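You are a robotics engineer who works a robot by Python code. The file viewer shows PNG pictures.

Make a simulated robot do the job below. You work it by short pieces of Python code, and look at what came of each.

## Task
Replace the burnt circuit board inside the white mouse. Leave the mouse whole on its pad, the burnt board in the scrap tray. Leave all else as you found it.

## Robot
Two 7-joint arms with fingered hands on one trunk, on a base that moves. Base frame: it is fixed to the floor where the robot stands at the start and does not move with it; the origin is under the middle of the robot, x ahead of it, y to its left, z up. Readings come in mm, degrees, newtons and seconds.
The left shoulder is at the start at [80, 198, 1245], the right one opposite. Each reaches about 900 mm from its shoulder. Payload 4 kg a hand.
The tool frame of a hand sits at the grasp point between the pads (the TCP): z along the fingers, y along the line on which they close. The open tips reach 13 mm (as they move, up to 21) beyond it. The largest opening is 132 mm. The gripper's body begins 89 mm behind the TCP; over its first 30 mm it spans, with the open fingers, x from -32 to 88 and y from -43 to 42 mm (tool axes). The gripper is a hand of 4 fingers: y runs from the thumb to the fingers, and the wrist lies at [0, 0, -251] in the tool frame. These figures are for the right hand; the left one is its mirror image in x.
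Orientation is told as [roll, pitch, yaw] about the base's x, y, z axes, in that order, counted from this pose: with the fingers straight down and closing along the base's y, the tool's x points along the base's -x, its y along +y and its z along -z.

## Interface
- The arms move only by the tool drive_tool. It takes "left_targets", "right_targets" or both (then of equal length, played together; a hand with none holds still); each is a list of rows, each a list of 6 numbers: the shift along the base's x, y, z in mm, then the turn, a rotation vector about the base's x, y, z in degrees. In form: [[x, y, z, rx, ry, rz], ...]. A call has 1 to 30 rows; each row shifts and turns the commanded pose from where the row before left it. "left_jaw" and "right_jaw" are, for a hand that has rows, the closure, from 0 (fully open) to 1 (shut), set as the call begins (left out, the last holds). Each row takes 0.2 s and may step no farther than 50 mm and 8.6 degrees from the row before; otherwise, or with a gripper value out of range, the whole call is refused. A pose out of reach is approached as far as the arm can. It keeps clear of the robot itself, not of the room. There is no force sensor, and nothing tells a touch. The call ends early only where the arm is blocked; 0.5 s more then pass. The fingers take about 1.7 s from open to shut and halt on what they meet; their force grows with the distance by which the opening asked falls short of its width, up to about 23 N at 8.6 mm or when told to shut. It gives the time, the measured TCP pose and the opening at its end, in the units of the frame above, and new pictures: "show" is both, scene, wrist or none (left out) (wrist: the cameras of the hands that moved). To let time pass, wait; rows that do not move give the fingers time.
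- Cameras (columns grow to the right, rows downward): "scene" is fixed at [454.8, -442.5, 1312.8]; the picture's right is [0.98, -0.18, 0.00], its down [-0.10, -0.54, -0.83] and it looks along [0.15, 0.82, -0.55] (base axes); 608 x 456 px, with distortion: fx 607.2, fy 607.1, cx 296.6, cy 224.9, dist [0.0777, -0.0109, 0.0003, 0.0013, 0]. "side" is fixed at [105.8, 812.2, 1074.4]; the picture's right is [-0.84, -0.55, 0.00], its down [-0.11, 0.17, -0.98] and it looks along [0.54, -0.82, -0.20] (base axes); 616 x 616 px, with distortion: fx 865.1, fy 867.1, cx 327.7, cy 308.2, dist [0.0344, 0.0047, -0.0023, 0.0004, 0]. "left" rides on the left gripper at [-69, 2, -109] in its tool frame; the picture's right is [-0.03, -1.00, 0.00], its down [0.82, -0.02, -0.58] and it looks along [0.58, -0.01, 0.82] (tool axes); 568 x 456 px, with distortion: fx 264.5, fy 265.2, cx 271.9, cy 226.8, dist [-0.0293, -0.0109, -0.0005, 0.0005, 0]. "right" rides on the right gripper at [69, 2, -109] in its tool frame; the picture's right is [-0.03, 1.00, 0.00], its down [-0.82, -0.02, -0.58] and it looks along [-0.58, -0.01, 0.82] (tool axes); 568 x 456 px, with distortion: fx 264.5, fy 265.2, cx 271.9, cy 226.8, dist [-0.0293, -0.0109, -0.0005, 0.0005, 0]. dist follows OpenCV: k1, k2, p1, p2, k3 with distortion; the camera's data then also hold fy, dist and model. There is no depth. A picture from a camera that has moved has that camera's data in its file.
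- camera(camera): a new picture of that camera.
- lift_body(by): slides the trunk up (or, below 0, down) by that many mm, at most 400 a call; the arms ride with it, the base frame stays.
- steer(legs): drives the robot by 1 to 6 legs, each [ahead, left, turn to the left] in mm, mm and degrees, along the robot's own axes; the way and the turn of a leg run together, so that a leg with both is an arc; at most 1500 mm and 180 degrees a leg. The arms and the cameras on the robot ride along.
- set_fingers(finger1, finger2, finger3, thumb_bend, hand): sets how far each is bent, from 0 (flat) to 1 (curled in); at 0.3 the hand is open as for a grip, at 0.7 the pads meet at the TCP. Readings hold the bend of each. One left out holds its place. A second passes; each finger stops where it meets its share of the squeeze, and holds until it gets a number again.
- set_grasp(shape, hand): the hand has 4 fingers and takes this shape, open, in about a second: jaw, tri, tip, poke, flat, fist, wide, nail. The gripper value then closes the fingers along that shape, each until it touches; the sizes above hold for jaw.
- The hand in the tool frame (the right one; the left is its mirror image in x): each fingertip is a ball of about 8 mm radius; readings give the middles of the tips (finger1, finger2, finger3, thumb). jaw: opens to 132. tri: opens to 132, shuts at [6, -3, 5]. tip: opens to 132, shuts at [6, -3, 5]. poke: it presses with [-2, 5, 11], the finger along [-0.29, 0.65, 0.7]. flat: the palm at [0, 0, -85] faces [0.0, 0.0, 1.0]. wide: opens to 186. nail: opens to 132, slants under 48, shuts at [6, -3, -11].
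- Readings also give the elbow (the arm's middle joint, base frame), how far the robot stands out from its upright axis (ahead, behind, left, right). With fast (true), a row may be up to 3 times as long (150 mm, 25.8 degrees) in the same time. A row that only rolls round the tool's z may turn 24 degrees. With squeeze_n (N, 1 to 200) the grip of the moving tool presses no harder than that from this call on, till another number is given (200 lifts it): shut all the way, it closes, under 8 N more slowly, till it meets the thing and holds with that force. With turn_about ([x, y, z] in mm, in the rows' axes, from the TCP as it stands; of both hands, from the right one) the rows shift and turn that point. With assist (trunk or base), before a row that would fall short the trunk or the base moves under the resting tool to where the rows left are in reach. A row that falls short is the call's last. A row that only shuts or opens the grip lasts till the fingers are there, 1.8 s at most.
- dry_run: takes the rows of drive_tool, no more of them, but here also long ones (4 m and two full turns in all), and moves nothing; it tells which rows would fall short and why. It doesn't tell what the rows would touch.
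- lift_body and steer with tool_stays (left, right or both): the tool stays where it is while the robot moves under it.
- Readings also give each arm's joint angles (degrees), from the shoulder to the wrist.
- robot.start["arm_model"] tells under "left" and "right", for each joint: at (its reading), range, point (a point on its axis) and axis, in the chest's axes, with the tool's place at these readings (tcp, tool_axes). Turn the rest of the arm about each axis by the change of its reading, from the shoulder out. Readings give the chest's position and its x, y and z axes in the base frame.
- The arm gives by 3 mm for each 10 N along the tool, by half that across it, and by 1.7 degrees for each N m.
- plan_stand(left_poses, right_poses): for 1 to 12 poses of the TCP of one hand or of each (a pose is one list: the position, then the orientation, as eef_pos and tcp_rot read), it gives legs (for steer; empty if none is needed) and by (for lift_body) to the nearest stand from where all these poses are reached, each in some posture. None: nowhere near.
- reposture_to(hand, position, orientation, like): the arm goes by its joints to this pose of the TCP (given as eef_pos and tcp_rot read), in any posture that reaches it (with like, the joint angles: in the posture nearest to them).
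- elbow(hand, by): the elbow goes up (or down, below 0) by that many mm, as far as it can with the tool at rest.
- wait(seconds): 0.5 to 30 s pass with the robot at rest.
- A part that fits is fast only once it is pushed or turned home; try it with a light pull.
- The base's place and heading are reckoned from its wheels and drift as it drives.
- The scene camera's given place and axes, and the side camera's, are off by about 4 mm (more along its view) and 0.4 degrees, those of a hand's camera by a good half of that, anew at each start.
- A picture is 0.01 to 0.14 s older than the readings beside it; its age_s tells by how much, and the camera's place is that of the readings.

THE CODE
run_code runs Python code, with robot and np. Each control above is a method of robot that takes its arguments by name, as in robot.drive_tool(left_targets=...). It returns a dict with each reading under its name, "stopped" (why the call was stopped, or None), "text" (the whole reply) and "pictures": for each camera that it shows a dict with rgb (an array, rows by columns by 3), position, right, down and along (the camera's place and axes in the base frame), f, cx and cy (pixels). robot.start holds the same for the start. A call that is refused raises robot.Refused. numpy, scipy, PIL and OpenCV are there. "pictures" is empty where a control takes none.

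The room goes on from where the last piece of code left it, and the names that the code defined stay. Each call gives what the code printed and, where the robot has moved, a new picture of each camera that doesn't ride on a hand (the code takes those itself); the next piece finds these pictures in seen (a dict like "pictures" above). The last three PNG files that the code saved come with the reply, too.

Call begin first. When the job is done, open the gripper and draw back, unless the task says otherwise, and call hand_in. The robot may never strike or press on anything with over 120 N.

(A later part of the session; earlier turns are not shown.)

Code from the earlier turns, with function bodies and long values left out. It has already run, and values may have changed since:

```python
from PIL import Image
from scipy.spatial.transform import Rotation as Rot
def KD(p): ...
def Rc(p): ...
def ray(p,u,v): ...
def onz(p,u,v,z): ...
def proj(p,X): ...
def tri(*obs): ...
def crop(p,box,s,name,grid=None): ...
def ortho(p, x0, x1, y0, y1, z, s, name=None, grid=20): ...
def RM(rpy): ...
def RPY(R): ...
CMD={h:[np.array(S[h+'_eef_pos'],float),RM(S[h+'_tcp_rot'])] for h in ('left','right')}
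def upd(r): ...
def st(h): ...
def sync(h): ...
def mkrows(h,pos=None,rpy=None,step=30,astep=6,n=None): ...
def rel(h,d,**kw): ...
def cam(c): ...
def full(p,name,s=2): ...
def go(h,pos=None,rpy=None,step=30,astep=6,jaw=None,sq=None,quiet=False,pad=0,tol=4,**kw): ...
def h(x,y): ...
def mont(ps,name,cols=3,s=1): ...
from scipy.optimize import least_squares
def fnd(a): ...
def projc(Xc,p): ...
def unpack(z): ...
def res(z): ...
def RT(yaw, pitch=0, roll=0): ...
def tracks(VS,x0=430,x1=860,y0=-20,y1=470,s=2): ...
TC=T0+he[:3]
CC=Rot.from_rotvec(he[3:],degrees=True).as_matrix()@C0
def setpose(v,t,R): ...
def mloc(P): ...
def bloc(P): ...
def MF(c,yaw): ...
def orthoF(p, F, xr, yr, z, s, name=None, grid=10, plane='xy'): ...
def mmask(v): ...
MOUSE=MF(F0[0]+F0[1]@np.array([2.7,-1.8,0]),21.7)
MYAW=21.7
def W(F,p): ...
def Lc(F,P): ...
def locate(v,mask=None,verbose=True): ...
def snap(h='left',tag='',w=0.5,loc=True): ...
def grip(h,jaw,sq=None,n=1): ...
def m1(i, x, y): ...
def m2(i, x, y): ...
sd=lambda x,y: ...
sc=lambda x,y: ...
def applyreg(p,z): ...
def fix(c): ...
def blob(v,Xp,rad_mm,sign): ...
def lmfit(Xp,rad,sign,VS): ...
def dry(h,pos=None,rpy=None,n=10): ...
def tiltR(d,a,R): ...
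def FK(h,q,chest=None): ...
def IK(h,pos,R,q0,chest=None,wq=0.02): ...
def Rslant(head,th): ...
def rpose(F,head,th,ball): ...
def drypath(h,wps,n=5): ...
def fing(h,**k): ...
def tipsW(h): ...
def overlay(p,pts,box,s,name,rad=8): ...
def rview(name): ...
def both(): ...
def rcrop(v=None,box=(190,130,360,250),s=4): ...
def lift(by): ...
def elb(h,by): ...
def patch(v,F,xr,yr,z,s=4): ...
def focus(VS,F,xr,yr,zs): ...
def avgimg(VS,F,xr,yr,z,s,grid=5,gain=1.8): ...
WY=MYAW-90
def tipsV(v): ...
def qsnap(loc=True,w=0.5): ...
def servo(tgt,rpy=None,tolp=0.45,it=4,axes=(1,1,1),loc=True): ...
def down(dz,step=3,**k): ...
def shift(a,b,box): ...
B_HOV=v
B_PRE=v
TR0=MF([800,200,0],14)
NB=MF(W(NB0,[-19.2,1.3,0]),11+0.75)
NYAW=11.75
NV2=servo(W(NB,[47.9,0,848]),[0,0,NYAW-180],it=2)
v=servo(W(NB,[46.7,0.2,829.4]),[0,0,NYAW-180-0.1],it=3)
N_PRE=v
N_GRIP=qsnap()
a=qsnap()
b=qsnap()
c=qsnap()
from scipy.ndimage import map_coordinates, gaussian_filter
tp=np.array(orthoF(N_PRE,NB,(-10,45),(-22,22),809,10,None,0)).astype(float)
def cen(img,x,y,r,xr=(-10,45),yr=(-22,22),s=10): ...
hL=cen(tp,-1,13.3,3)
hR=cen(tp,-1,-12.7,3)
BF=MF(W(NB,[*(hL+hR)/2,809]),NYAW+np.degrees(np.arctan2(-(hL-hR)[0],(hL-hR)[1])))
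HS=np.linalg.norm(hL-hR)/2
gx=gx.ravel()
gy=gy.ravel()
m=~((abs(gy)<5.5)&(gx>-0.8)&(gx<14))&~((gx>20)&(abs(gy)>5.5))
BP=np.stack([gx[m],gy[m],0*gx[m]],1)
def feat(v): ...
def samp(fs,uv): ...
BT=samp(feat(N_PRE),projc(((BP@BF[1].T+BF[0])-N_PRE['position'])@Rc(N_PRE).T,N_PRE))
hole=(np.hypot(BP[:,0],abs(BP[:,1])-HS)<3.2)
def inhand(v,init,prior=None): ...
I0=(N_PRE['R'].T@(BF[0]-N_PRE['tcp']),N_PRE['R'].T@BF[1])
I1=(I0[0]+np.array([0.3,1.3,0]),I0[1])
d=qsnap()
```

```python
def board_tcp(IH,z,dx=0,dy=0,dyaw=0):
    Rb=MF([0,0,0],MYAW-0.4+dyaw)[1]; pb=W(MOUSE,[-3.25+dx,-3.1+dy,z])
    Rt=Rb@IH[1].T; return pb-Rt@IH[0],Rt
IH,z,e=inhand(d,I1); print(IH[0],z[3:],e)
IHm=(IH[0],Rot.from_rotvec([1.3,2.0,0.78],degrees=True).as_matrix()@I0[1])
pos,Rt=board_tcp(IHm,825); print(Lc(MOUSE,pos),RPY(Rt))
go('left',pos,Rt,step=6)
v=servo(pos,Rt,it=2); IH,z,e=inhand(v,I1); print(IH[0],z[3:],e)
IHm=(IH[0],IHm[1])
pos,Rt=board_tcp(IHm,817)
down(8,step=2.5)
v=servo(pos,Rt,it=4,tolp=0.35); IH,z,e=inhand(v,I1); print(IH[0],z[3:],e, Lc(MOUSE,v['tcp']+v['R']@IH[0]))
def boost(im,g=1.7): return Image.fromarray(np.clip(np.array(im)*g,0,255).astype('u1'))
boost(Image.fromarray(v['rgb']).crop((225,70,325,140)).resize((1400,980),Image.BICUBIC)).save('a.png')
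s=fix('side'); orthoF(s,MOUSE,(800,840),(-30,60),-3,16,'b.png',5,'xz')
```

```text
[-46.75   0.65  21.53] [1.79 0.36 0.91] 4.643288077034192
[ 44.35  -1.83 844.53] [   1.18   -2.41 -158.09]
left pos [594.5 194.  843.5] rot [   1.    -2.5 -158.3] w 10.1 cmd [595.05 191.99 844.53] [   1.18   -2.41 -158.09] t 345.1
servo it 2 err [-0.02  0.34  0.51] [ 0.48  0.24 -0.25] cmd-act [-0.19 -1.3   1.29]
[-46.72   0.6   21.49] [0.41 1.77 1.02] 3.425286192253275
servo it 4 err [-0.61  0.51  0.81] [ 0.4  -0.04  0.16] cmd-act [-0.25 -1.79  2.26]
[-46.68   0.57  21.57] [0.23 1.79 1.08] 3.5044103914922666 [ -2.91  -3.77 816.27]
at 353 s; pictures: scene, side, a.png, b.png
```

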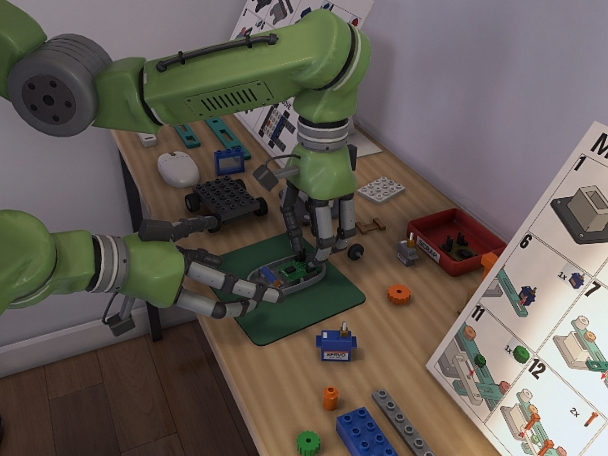

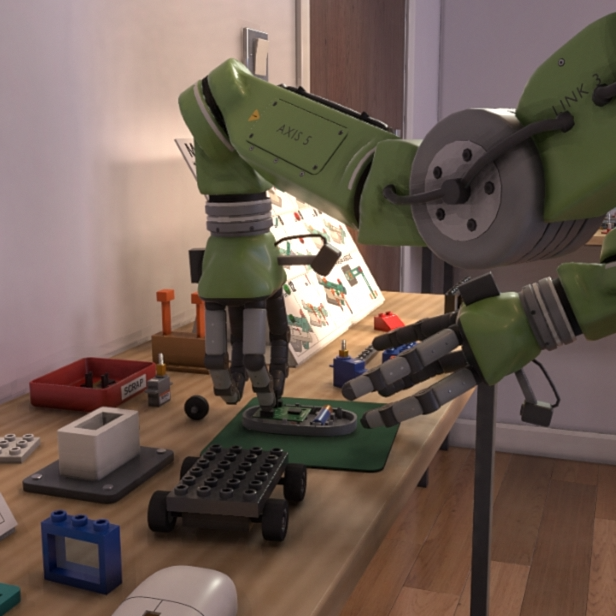

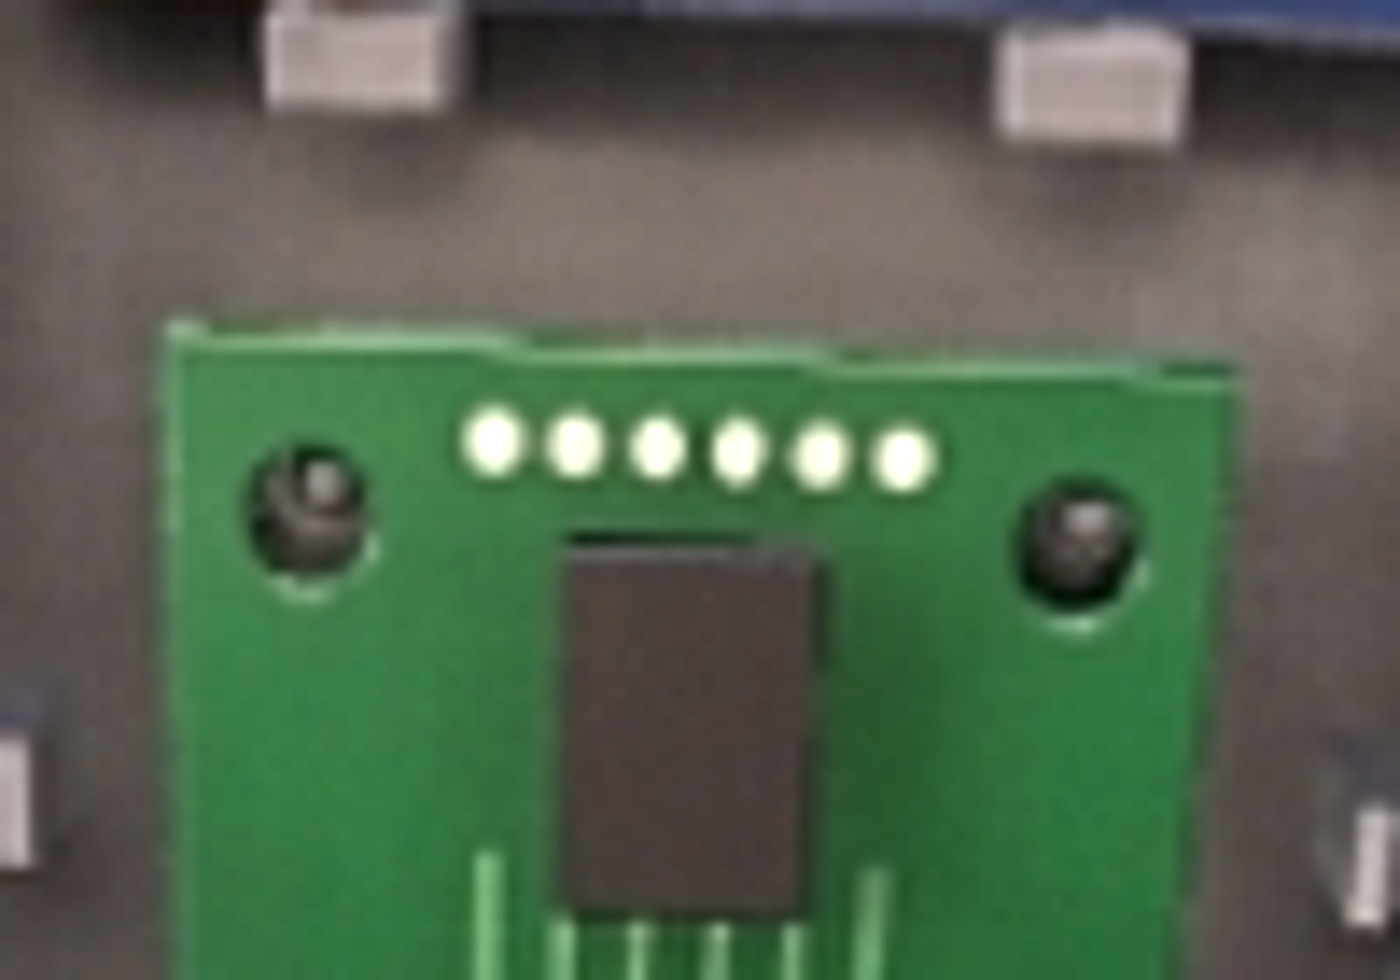

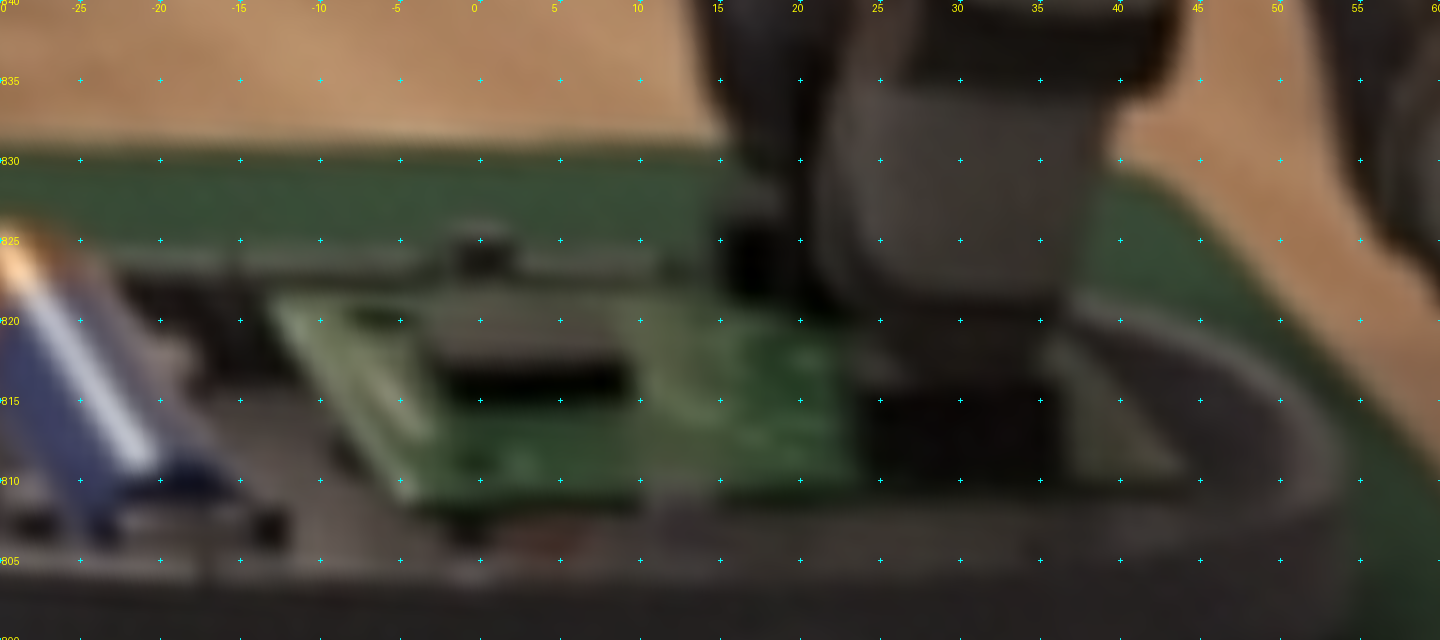

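```python
ims=[]
def bstate(v):
    IH,z,e=inhand(v,I1); Rb=v['R']@IH[1]
    print('cmdz',CMD['left'][0][2].round(1),'tcp',Lc(MOUSE,v['tcp']),'holes',Lc(MOUSE,v['tcp']+v['R']@IH[0]),'rpy',Rot.from_matrix(MOUSE[1].T@Rb).as_euler('xyz',degrees=True),'inhand',IH[0]); return IH
rel('left',MOUSE[1]@np.array([-0.3,0.5,-1.5]),step=1,tol=8,quiet=True)
for k in range(4):
    v=qsnap(); bstate(v); ims.append(boost(Image.fromarray(v['rgb']).crop((225,70,325,140)).resize((800,560),Image.BICUBIC)))
    if k<3: down(1.5,step=0.8)
mont(ims,'a.png',2)
```

```text
cmdz 836.4 tcp [ 44.66  -2.04 835.75] holes [ -2.95  -3.2  816.3 ] rpy [-1.36  0.13 -0.85] inhand [-46.68   0.57  21.61]
cmdz 834.9 tcp [ 44.35  -1.71 834.18] holes [ -3.46  -2.88 815.02] rpy [-0.78  0.58 -0.84] inhand [-46.88   0.56  21.37]
cmdz 833.4 tcp [ 44.37  -2.34 831.99] holes [ -3.17  -3.41 812.1 ] rpy [-0.53 -0.86 -0.95] inhand [-46.59   0.51  22.04]
cmdz 831.9 tcp [ 43.99  -1.6  831.28] holes [ -4.05  -2.6  812.54] rpy [ 0.31  0.89 -0.89] inhand [-47.12   0.38  20.96]
at 358 s; pictures: scene, side, a.png
```

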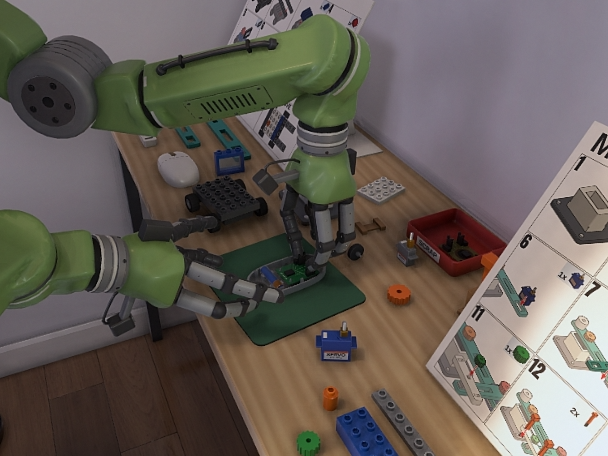

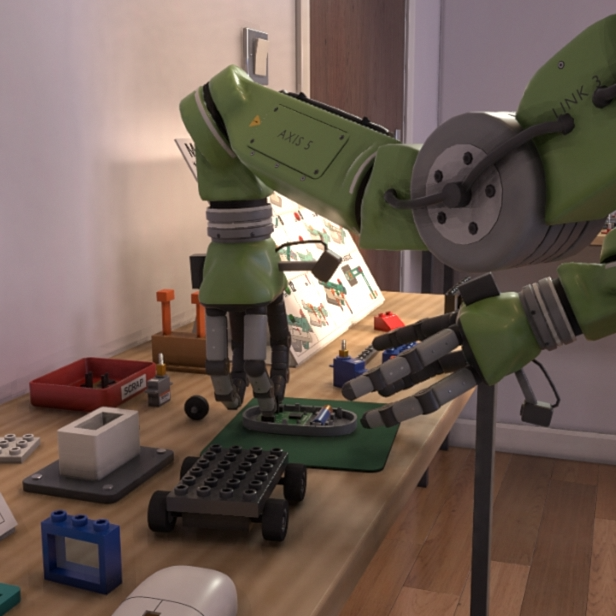

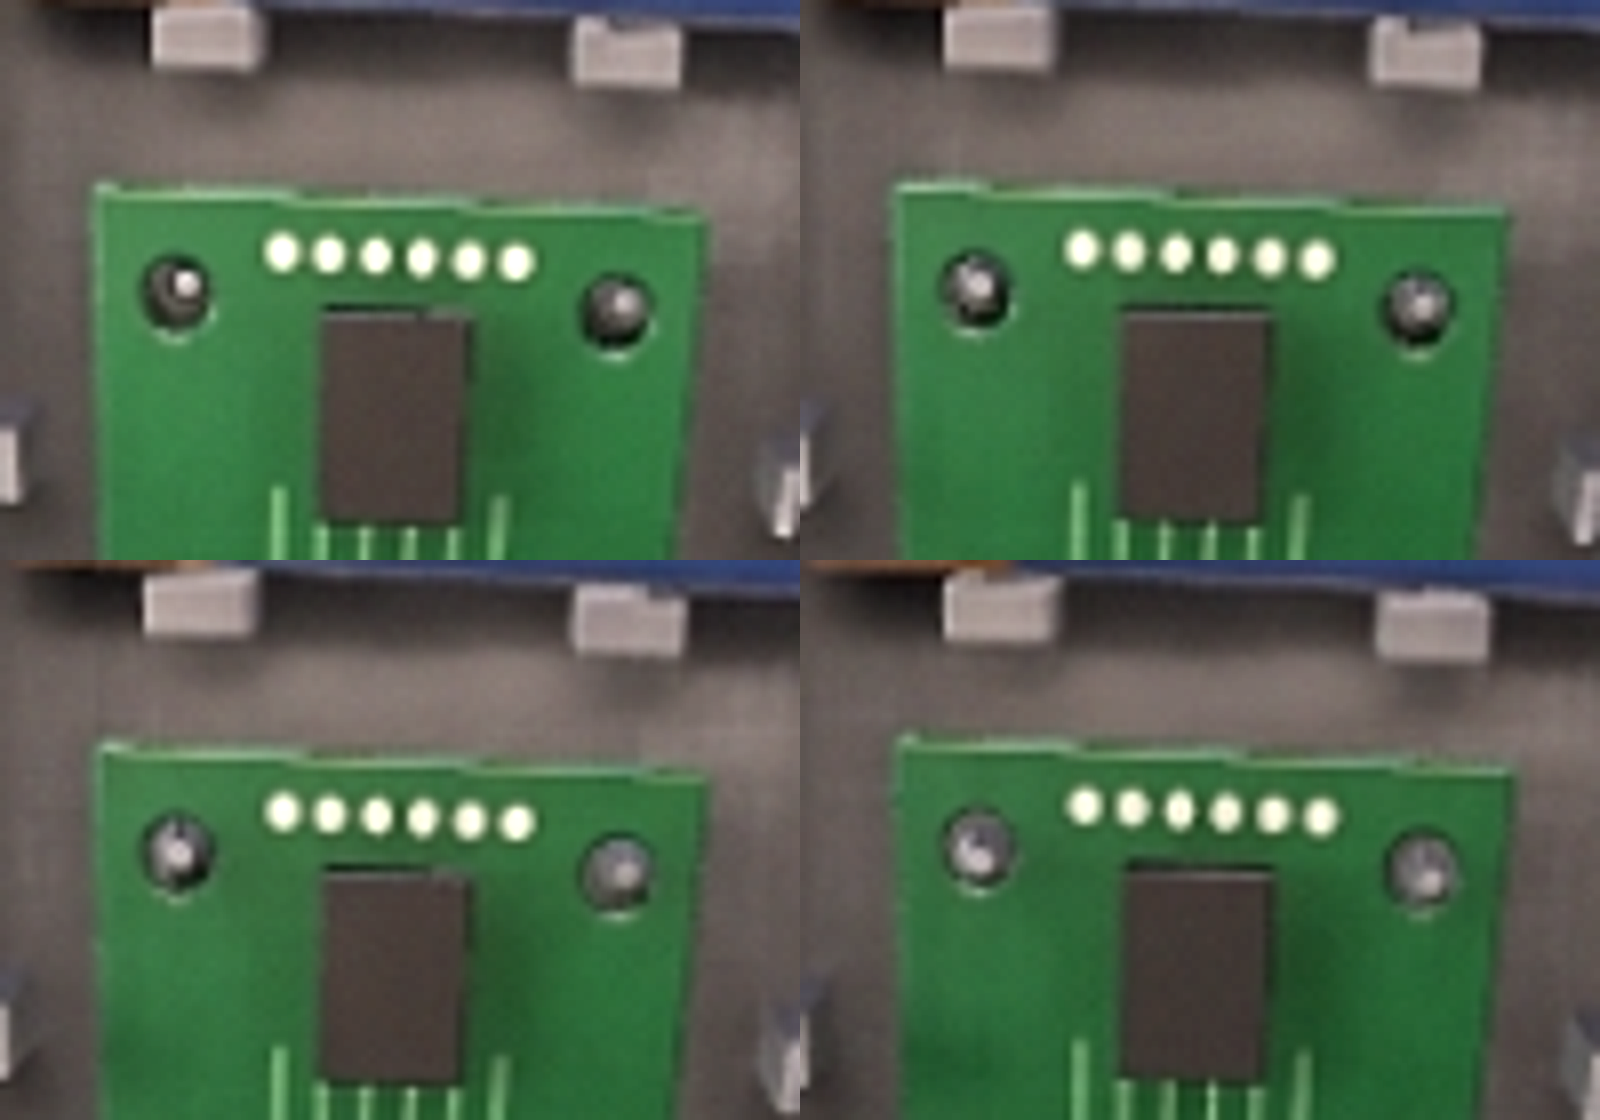

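```python
for k in range(2):
    down(1.2,step=0.8); v=qsnap(); bstate(v)
down(-1,step=1)
grip('left',0.76,n=3)
v=qsnap(); bstate(v); S1=v
down(-15,step=4); S2=qsnap()
s=fix('side'); 
go('left',W(MOUSE,[60,-3,875]),[0,0,MYAW-180],step=10); S3=qsnap()
s=fix('side'); orthoF(s,MOUSE,(795,850),(-65,65),-3,12,'b.png',5,'xz')
mont([boost(orthoF(q,MOUSE,(-20,50),(-28,22),810.5,12,None,5)) for q in (B_HOV,S2,S1)],'a.png',3)
```

```text
cmdz 830.7 tcp [ 44.16  -2.42 830.11] holes [ -3.84  -3.21 811.84] rpy [ 0.37  1.04 -1.  ] inhand [-47.11   0.23  20.48]
cmdz 829.5 tcp [ 43.7   -2.46 829.69] holes [ -4.32  -3.1  811.42] rpy [ 0.24  0.97 -1.21] inhand [-47.16   0.22  20.39]
w 32.4 tips [[-18.1, 23.9, 5.2], [17.7, 23.7, 5.0], [17.5, -25.1, 5.7], [-18.8, -23.9, 5.6]] bend [0.6, 0.6, 0.61, 0.6]
cmdz 830.5 tcp [ 43.69  -3.26 828.57] holes [ -3.97  -3.75 811.39] rpy [ 0.49 -0.07 -1.08] inhand [-46.87  -0.02  19.24]
left pos [608.3 198.3 871.8] rot [  -0.1    0.  -158.2] w 32.4 cmd [610.02 196.68 875.  ] [   0.     0.  -158.3] t 365.5
at 366 s; pictures: scene, side, b.png, a.png
```

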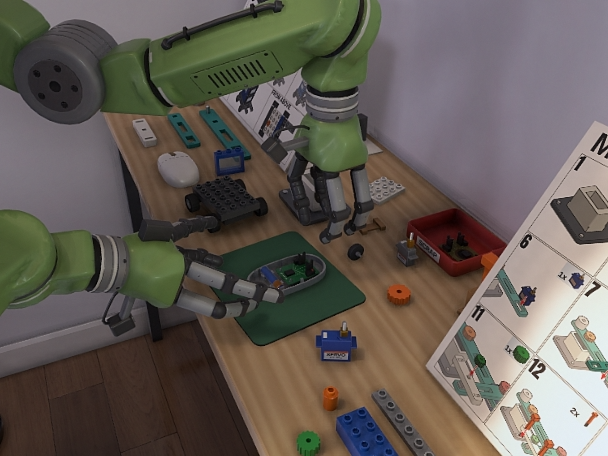

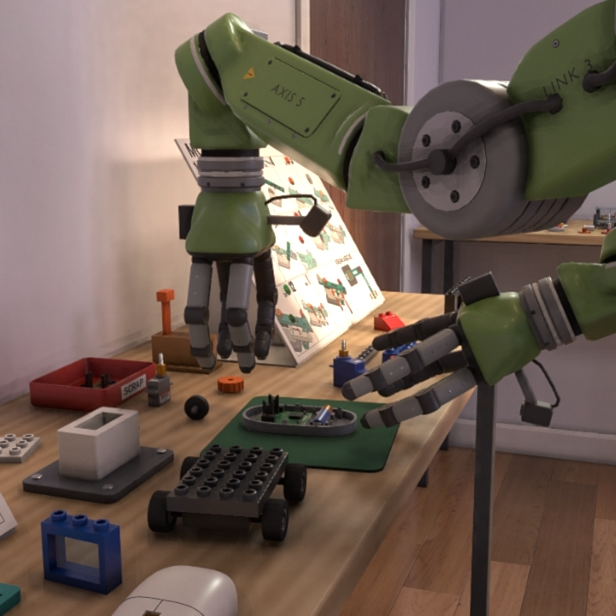

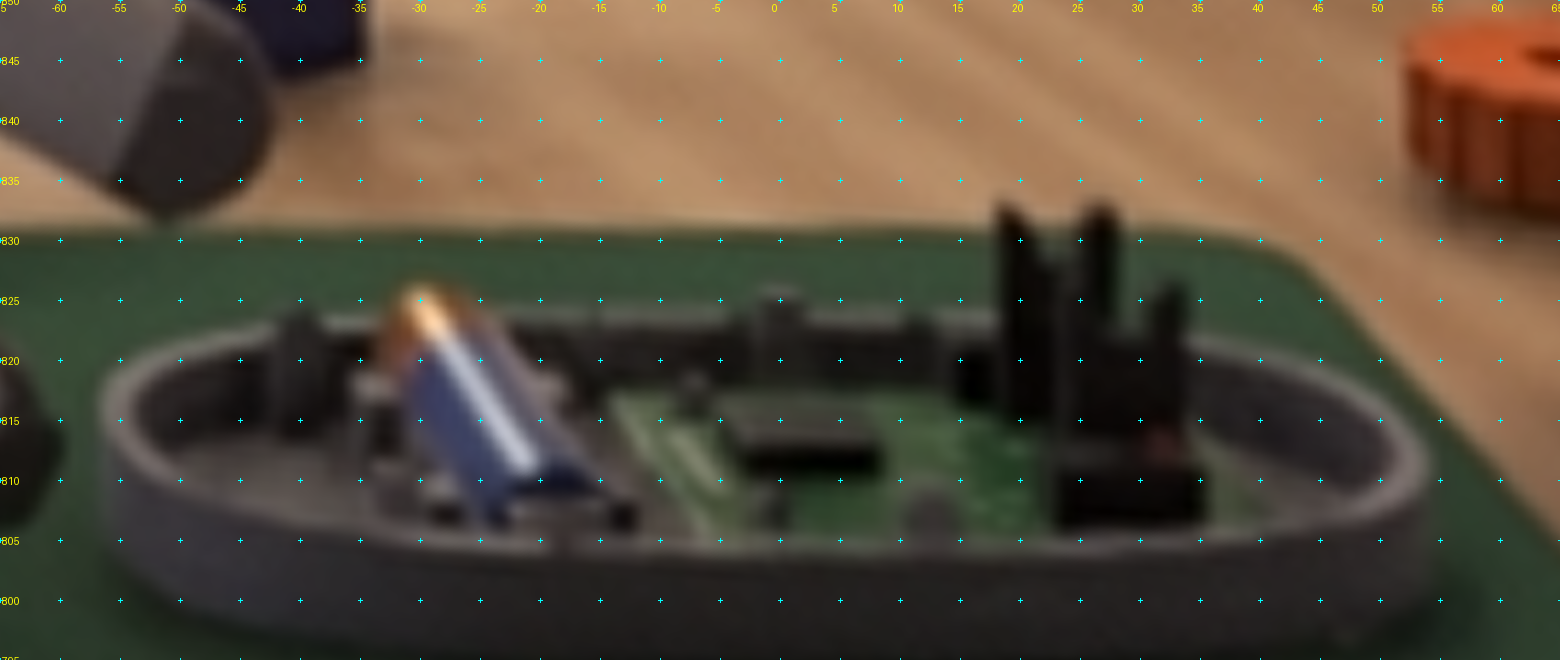

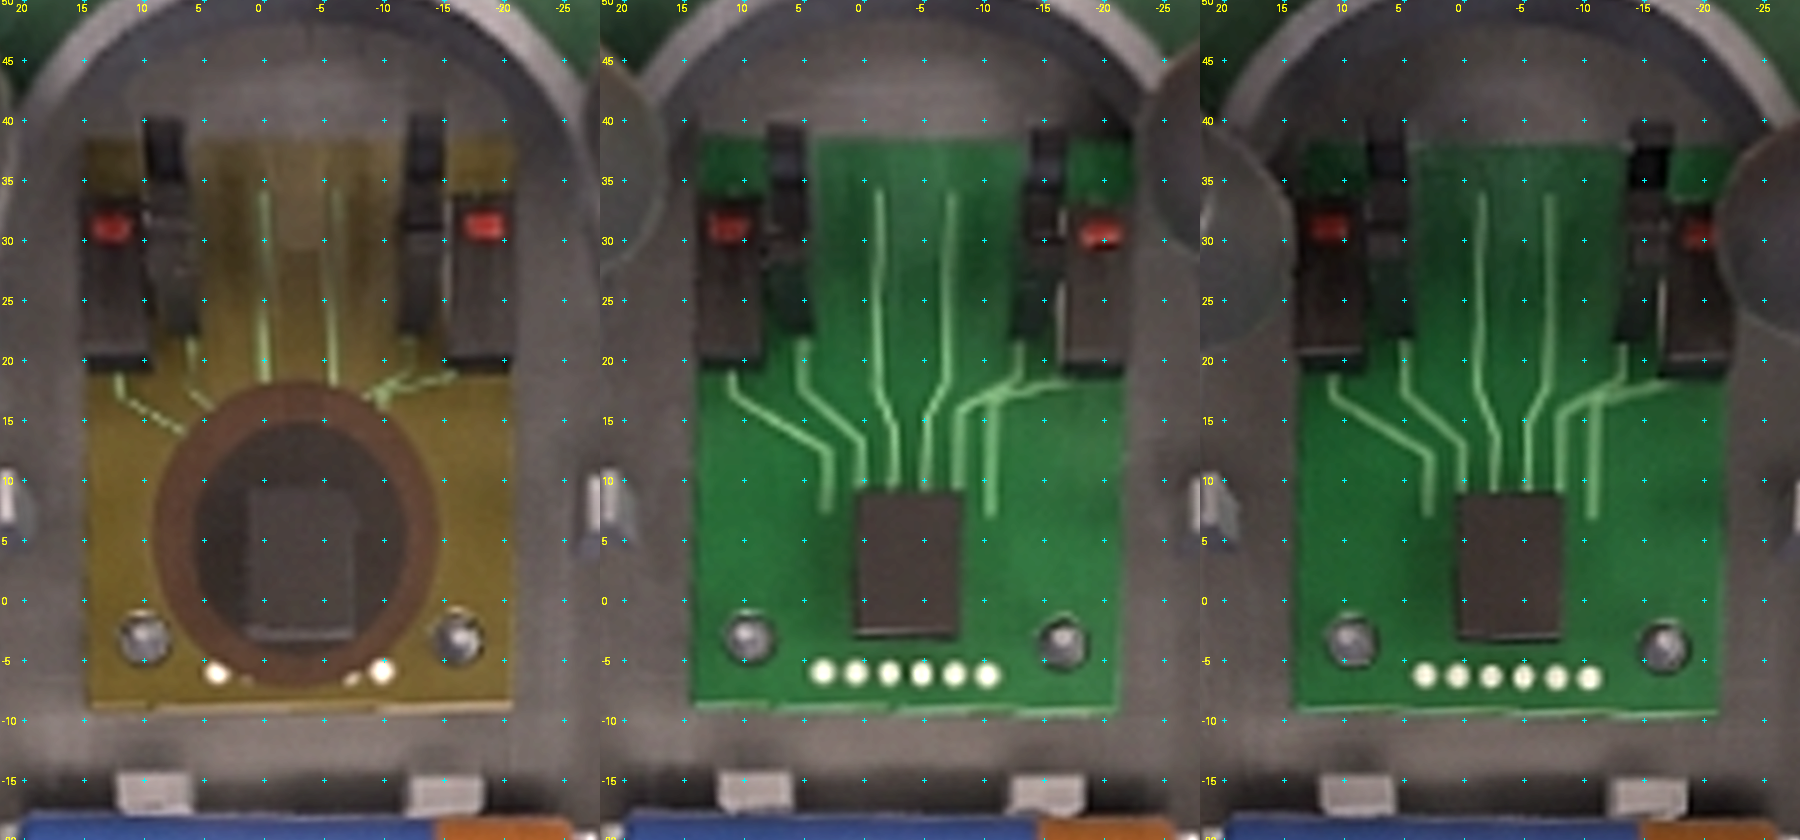

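```python
go('left',W(MOUSE,[44.4,-4.0,845]),step=10)
v=servo(W(MOUSE,[44.4,-4.0,840]),[0,0,MYAW-180-1],it=2)
down(9,step=3)
v=servo(W(MOUSE,[44.4,-4.1,830.9]),[0,0,MYAW-180-1],it=2); bstate(v)
grip('left',1.0,sq=6,n=3)
v=qsnap(); bstate(v)
# relative measure: board features vs. the base's two clips, in the plane of the board
def prof(v,xr,z):
    im=np.array(orthoF(v,MOUSE,xr,(-35,30),z,10,None,0)).astype(float).mean(0); return im,30-(np.arange(im.shape[0])+.5)/10
def peak(g,Y,lo,hi):
    m=(Y>lo)&(Y<hi); w=np.clip(g[m]-(g[m].max()+np.median(g[m]))/2,0,None); return (Y[m]*w).sum()/w.sum()
def centring(v):
    im,Y=prof(v,(22,32),810.5); g=im[:,1]; a,b=peak(g,Y,-3,2.5),peak(g,Y,-8.5,-4)
    im,Y=prof(v,(-1,2),814.3); g=im[:,2]; c,d=peak(g,Y,22,29.5),peak(g,Y,-35,-28)
    print('traces mid %.2f rim mid %.2f diff %.2f'%((a+b)/2,(c+d)/2,(a+b-c-d)/2)); return (a+b-c-d)/2
centring(B_PRE);centring(B_HOV);centring(S2);centring(v)
```

```text
left pos [597.  191.3 844.8] rot [  -0.1    0.  -158.2] w 32.4 cmd [595.9  189.99 845.  ] [   0.     0.  -158.3] t 367.2
servo it 2 err [-0.48  0.21  0.58] [0.01 0.28 0.05] cmd-act [-1.12 -1.53  1.63]
servo it 2 err [-0.55 -0.3   1.3 ] [-0.04  0.25 -0.05] cmd-act [-1.37 -1.33  2.47]
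cmdz 832.1 tcp [ 45.02  -4.02 829.6 ] holes [ -3.5   -3.68 810.9 ] rpy [ 0.58  0.26 -1.07] inhand [-48.6    0.45  18.5 ]
w 12.2 tips [[-17.2, 18.5, 4.2], [17.8, 5.8, 5.2], [18.0, -7.0, 4.4], [-18.6, -16.9, 4.7]] bend [0.63, 0.71, 0.7, 0.64]
cmdz 832.1 tcp [ 44.92  -4.04 829.68] holes [ -3.66  -2.87 811.91] rpy [ 3.27  2.33 -0.94] inhand [-48.67  -0.37  17.56]
traces mid -2.85 rim mid -3.09 diff 0.24
traces mid -2.85 rim mid -3.20 diff 0.34
traces mid -4.05 rim mid -3.24 diff -0.81
traces mid -3.22 rim mid -3.13 diff -0.09
at 375 s; pictures: scene, side
```

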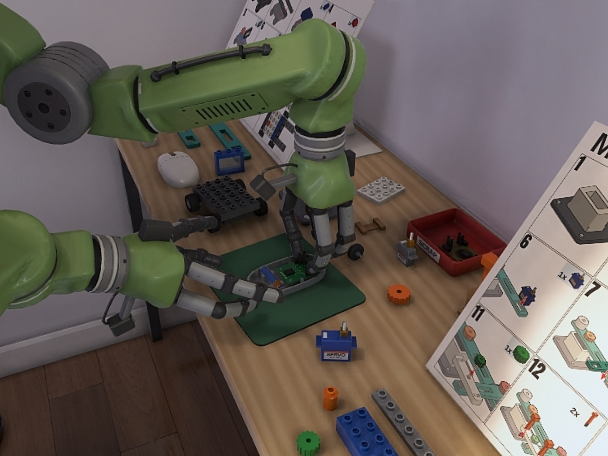

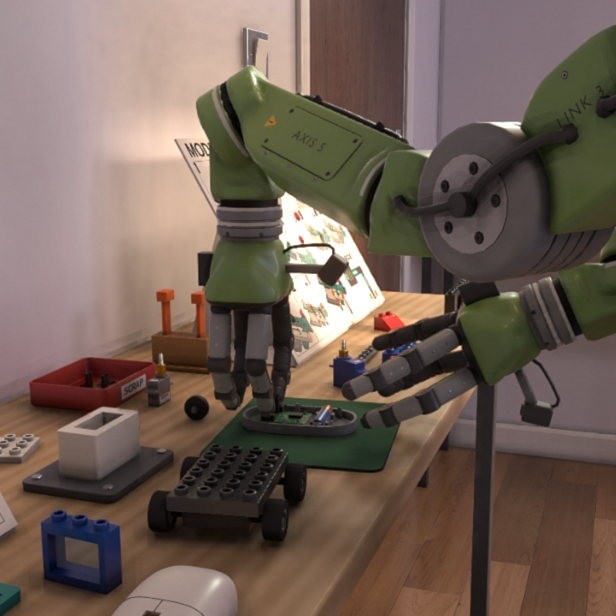

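```python
grip('left',0.76,n=3)
v=qsnap(); bstate(v); centring(v)
down(-16,step=4); v=qsnap(); centring(v)
boost(orthoF(v,MOUSE,(-20,50),(-35,30),810.5,12,None,5)).save('a.png')
```

```text
w 33.7 tips [[-18.0, 23.8, 5.2], [18.0, 22.3, 5.0], [18.0, -24.0, 4.9], [-19.0, -23.9, 4.9]] bend [0.6, 0.61, 0.61, 0.6]
cmdz 832.1 tcp [ 45.21  -3.79 829.58] holes [ -3.3   -3.46 810.88] rpy [ 0.52  0.56 -1.32] inhand [-48.59   0.46  18.48]
traces mid -4.05 rim mid -3.09 diff -0.95
traces mid -4.06 rim mid -3.16 diff -0.90
at 379 s; pictures: scene, side, a.png
```

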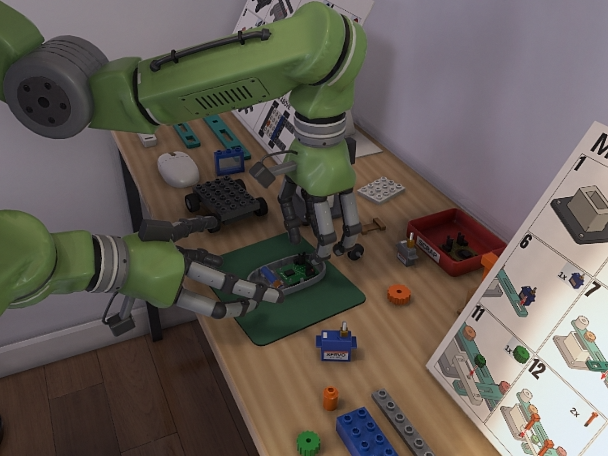

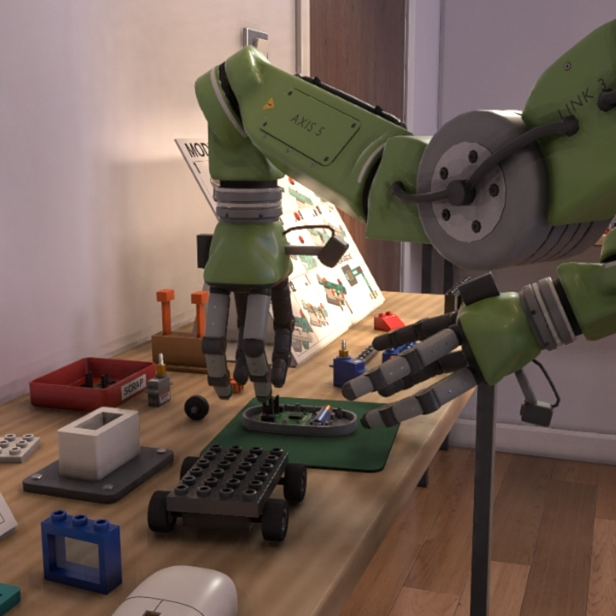

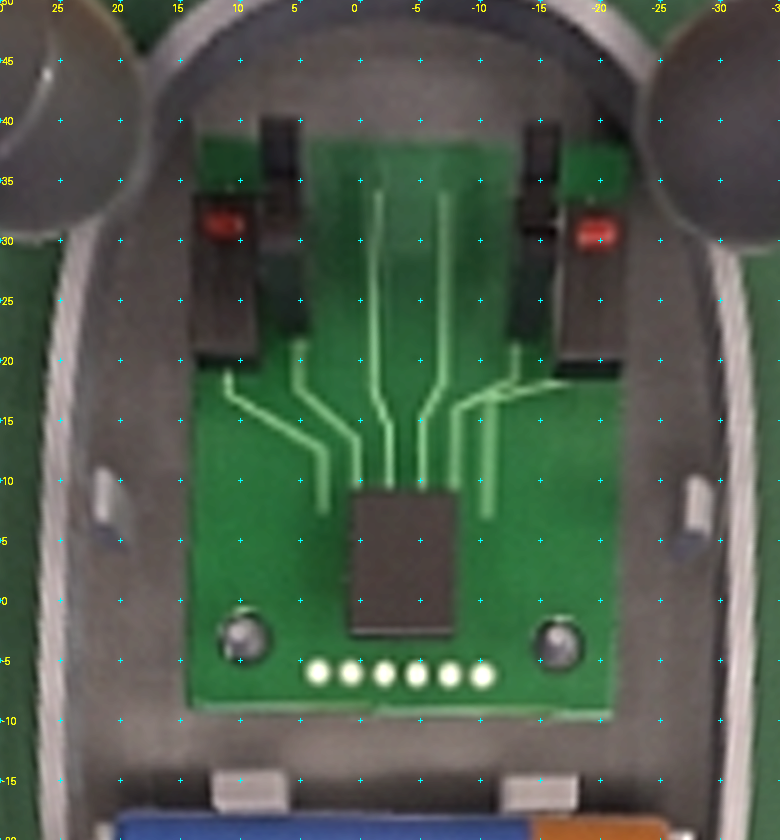

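```python
down(14.5,step=3)
v=servo(W(MOUSE,[44.5,-4.1,831.2]),[0,0,MYAW-180-1],it=2); bstate(v)
r0=cam('right')
grip('left',1.0,sq=5,n=3)
v=qsnap(); bstate(v); centring(v); r1=cam('right')
down(-1.6,step=0.8); v=qsnap(); bstate(v); centring(v); r2=cam('right')
print('base shift in right cam',shift(r0,r1,(235,118,312,140)),shift(r0,r2,(235,118,312,140)))
mont([rcrop(q,(210,110,340,220),5) for q in (r0,r1,r2)],'a.png',2)
```

```text
servo it 0 err [-0.16  0.21 -0.09] [-0.02  0.22 -0.09] cmd-act [-1.08 -0.85  2.28]
cmdz 833.6 tcp [ 44.57  -4.36 831.29] holes [ -3.77  -3.81 811.47] rpy [-0.15  0.78 -1.33] inhand [-48.41   0.2   19.64]
w 12.6 tips [[-17.7, 18.3, 4.7], [17.6, 8.4, 6.0], [18.0, -6.2, 5.9], [-19.4, -18.3, 4.5]] bend [0.64, 0.7, 0.71, 0.63]
cmdz 833.6 tcp [ 44.53  -4.35 831.53] holes [ -3.81  -3.41 811.81] rpy [ 0.7   0.74 -0.73] inhand [-48.43  -0.16  19.53]
traces mid -3.59 rim mid -3.42 diff -0.16
cmdz 835.2 tcp [ 44.15  -3.59 832.93] holes [ -3.97  -2.68 812.8 ] rpy [ 0.63  0.09 -0.69] inhand [-48.18  -0.09  20.  ]
traces mid -2.81 rim mid -2.53 diff -0.28
base shift in right cam (array([0., 0.]), 1.0) (array([0., 0.]), 1.0)
at 384 s; pictures: scene, side, a.png
```

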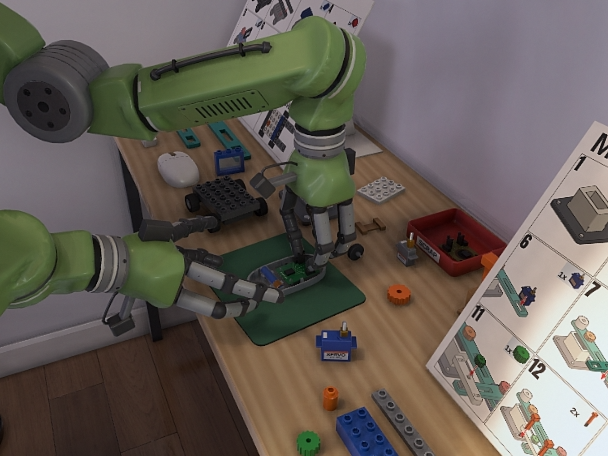

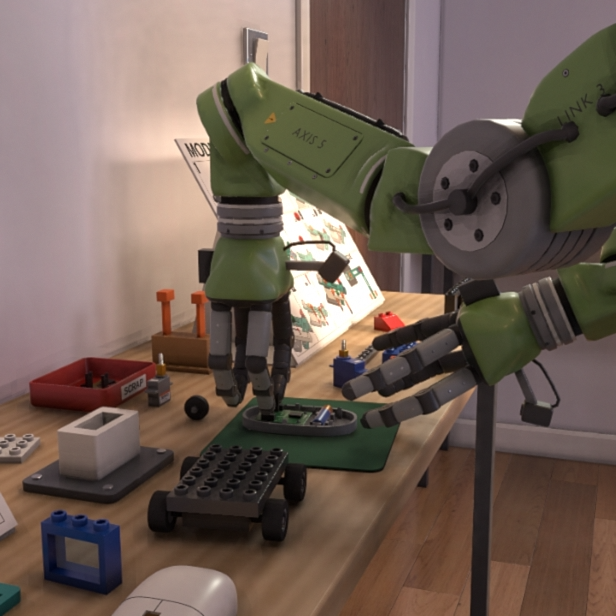

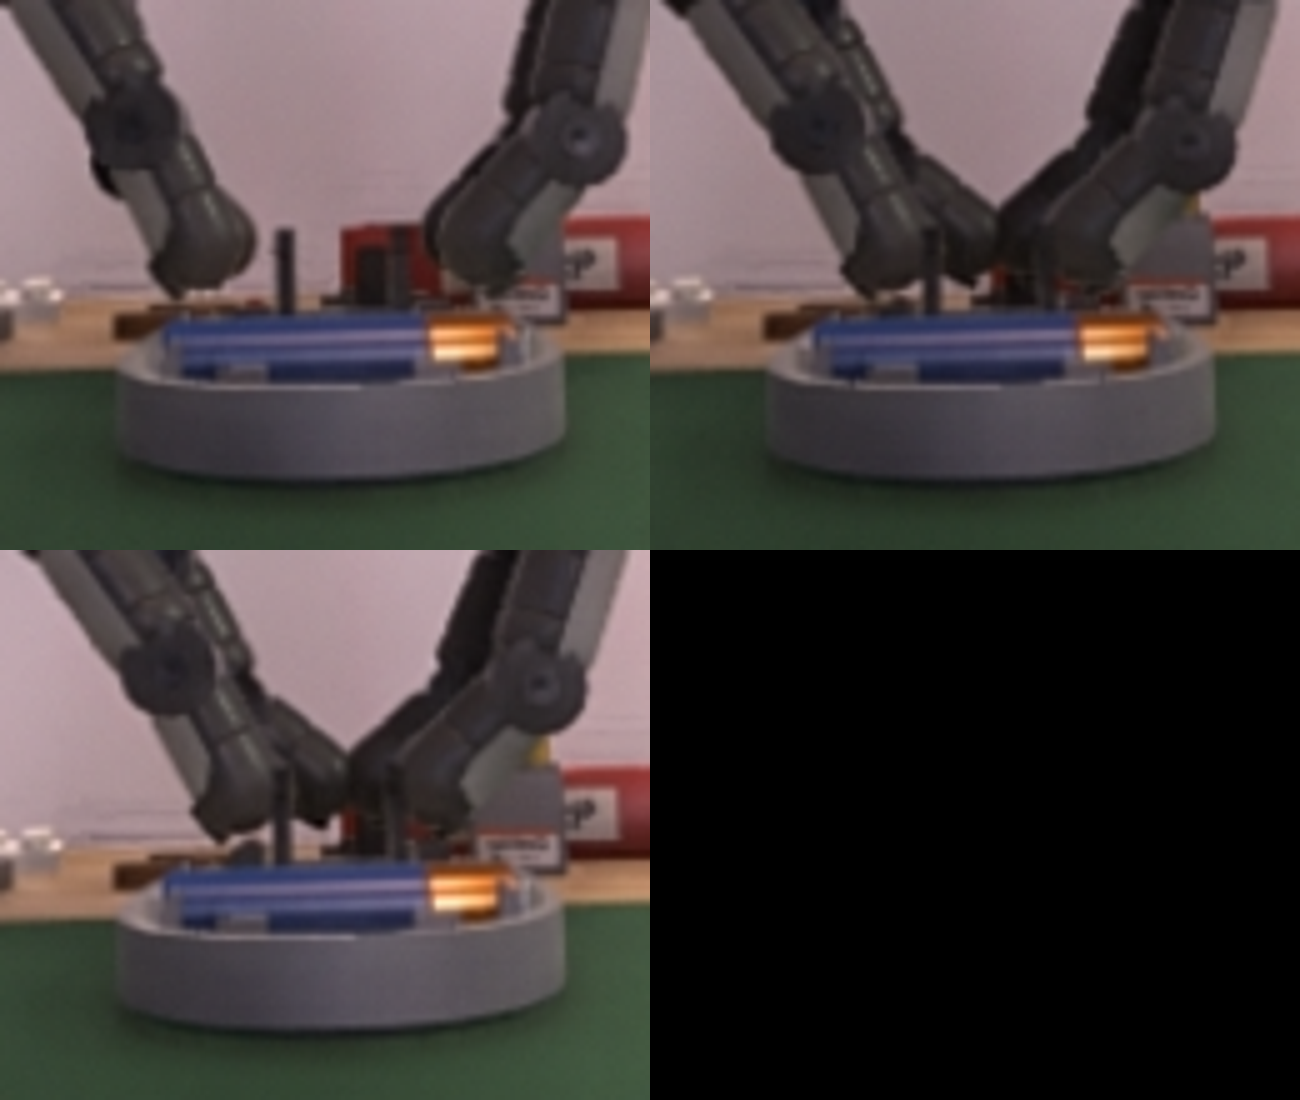

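```python
go('left',CMD['left'][0]+MOUSE[1]@np.array([0.2,0.6,0]),Rot.from_euler('z',0.6,degrees=True).as_matrix()@CMD['left'][1],quiet=True,tol=8)
v=qsnap(); bstate(v); centring(v)
down(2.4,step=0.8); v=qsnap(); bstate(v); centring(v)
grip('left',0.76,n=3)
v=qsnap(); bstate(v); centring(v)
down(-15,step=4); v=qsnap(); centring(v); S2=v
boost(orthoF(v,MOUSE,(-20,50),(-35,30),810.5,12,None,5)).save('a.png')
```

```text
cmdz 835.2 tcp [ 43.62  -2.83 832.47] holes [ -4.36  -2.42 811.91] rpy [-0.21 -0.37 -0.14] inhand [-48.04  -0.03  20.43]
traces mid -2.27 rim mid -2.79 diff 0.52
cmdz 832.8 tcp [ 44.47  -2.4  831.26] holes [ -3.95  -2.15 811.76] rpy [0.28 1.09 0.12] inhand [-48.47   0.16  19.37]
traces mid -1.96 rim mid -2.49 diff 0.52
w 32.2 tips [[-17.9, 24.3, 5.0], [18.2, 23.8, 5.1], [18.0, -24.1, 5.4], [-19.3, -23.8, 5.2]] bend [0.6, 0.61, 0.6, 0.6]
cmdz 832.8 tcp [ 44.42  -2.56 831.21] holes [ -3.81  -2.46 811.64] rpy [0.36 0.93 0.24] inhand [-48.29   0.32  19.44]
traces mid -2.30 rim mid -2.80 diff 0.49
traces mid -1.81 rim mid -2.43 diff 0.61
at 390 s; pictures: scene, side, a.png
```

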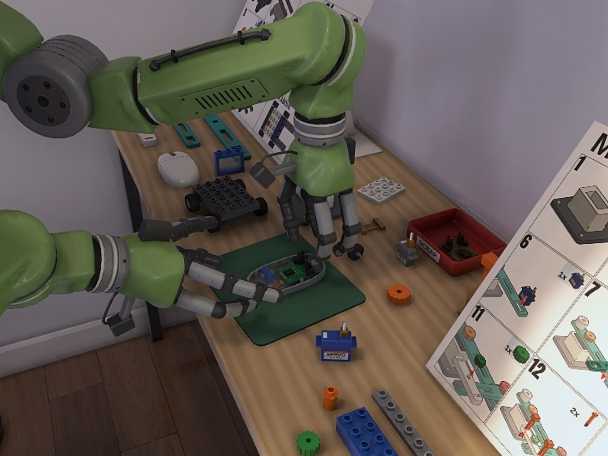

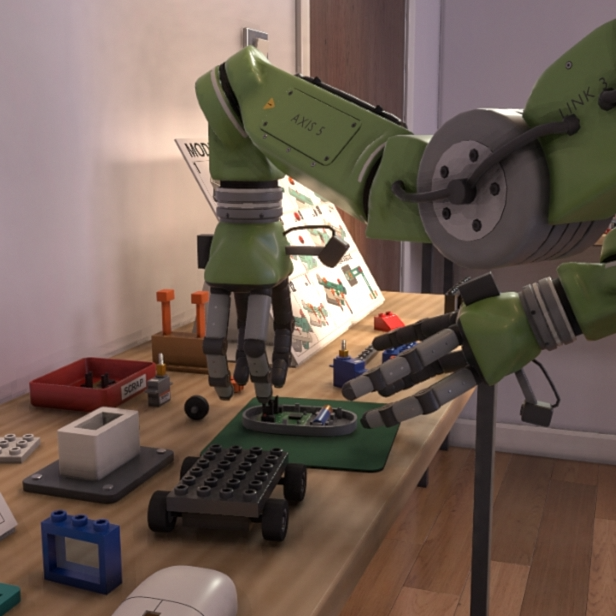

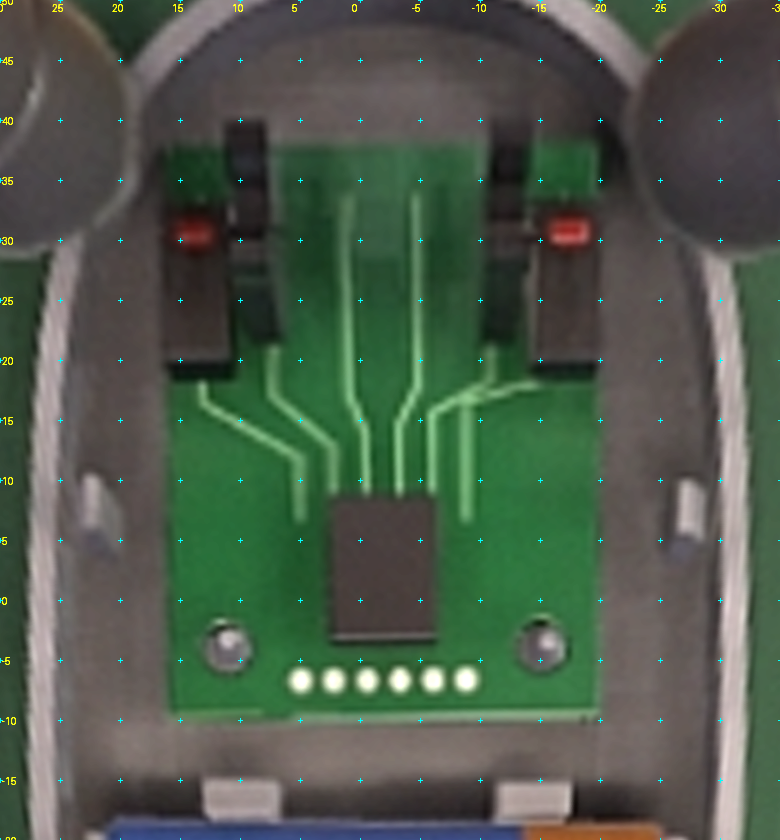

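```python
down(-25,step=8)
go('left',W(MOUSE,[40,-3,875]),[0,0,MYAW-180]); F1=qsnap(); centring(F1)
go('left',W(MOUSE,[26,16,875]),[0,0,WY]); F2=qsnap()
go('left',W(MOUSE,[102.7,5.7,860]),step=15); F3=qsnap()
go('left',W(MOUSE,[102.7,5.7,835]),step=8)
v=servo(W(MOUSE,[102.7,5.7,833]),[0,0,WY],it=2)
mont([boost(orthoF(q,MOUSE,(80,125),(-35,10),813.5,12,None,5),1.4) for q in (S2,F1,v)],'a.png',3)
mont([boost(orthoF(q,MOUSE,(10,45),(-22,18),z_,14,None,5),2.2) for z_ in (810.5,829) for q in (S2,F1,F2)],'b.png',3)
```

```text
left pos [592.  189.7 872.8] rot [  -0.1    0.1 -158.2] w 32.2 cmd [591.44 189.29 875.  ] [   0.     0.  -158.3] t 392.1
traces mid -2.37 rim mid -3.00 diff 0.64
left pos [570.5 203.4 873.6] rot [  0.1   0.1 -68.3] w 32.2 cmd [571.41 201.77 875.  ] [  0.    0.  -68.3] t 396.3
left pos [647.2 222.3 858.2] rot [ -0.1   0.2 -68.3] w 32.2 cmd [646.48 220.56 860.  ] [  0.    0.  -68.3] t 398.4
left pos [646.5 221.3 833.3] rot [  0.    0.2 -68.3] w 32.2 cmd [646.48 220.56 835.  ] [  0.    0.  -68.3] t 400.1
servo it 2 err [-0.82 -0.76 -0.59] [-0.13  0.42  0.1 ] cmd-act [ 0.08 -1.68  1.22]
at 403 s; pictures: scene, side, a.png, b.png
```

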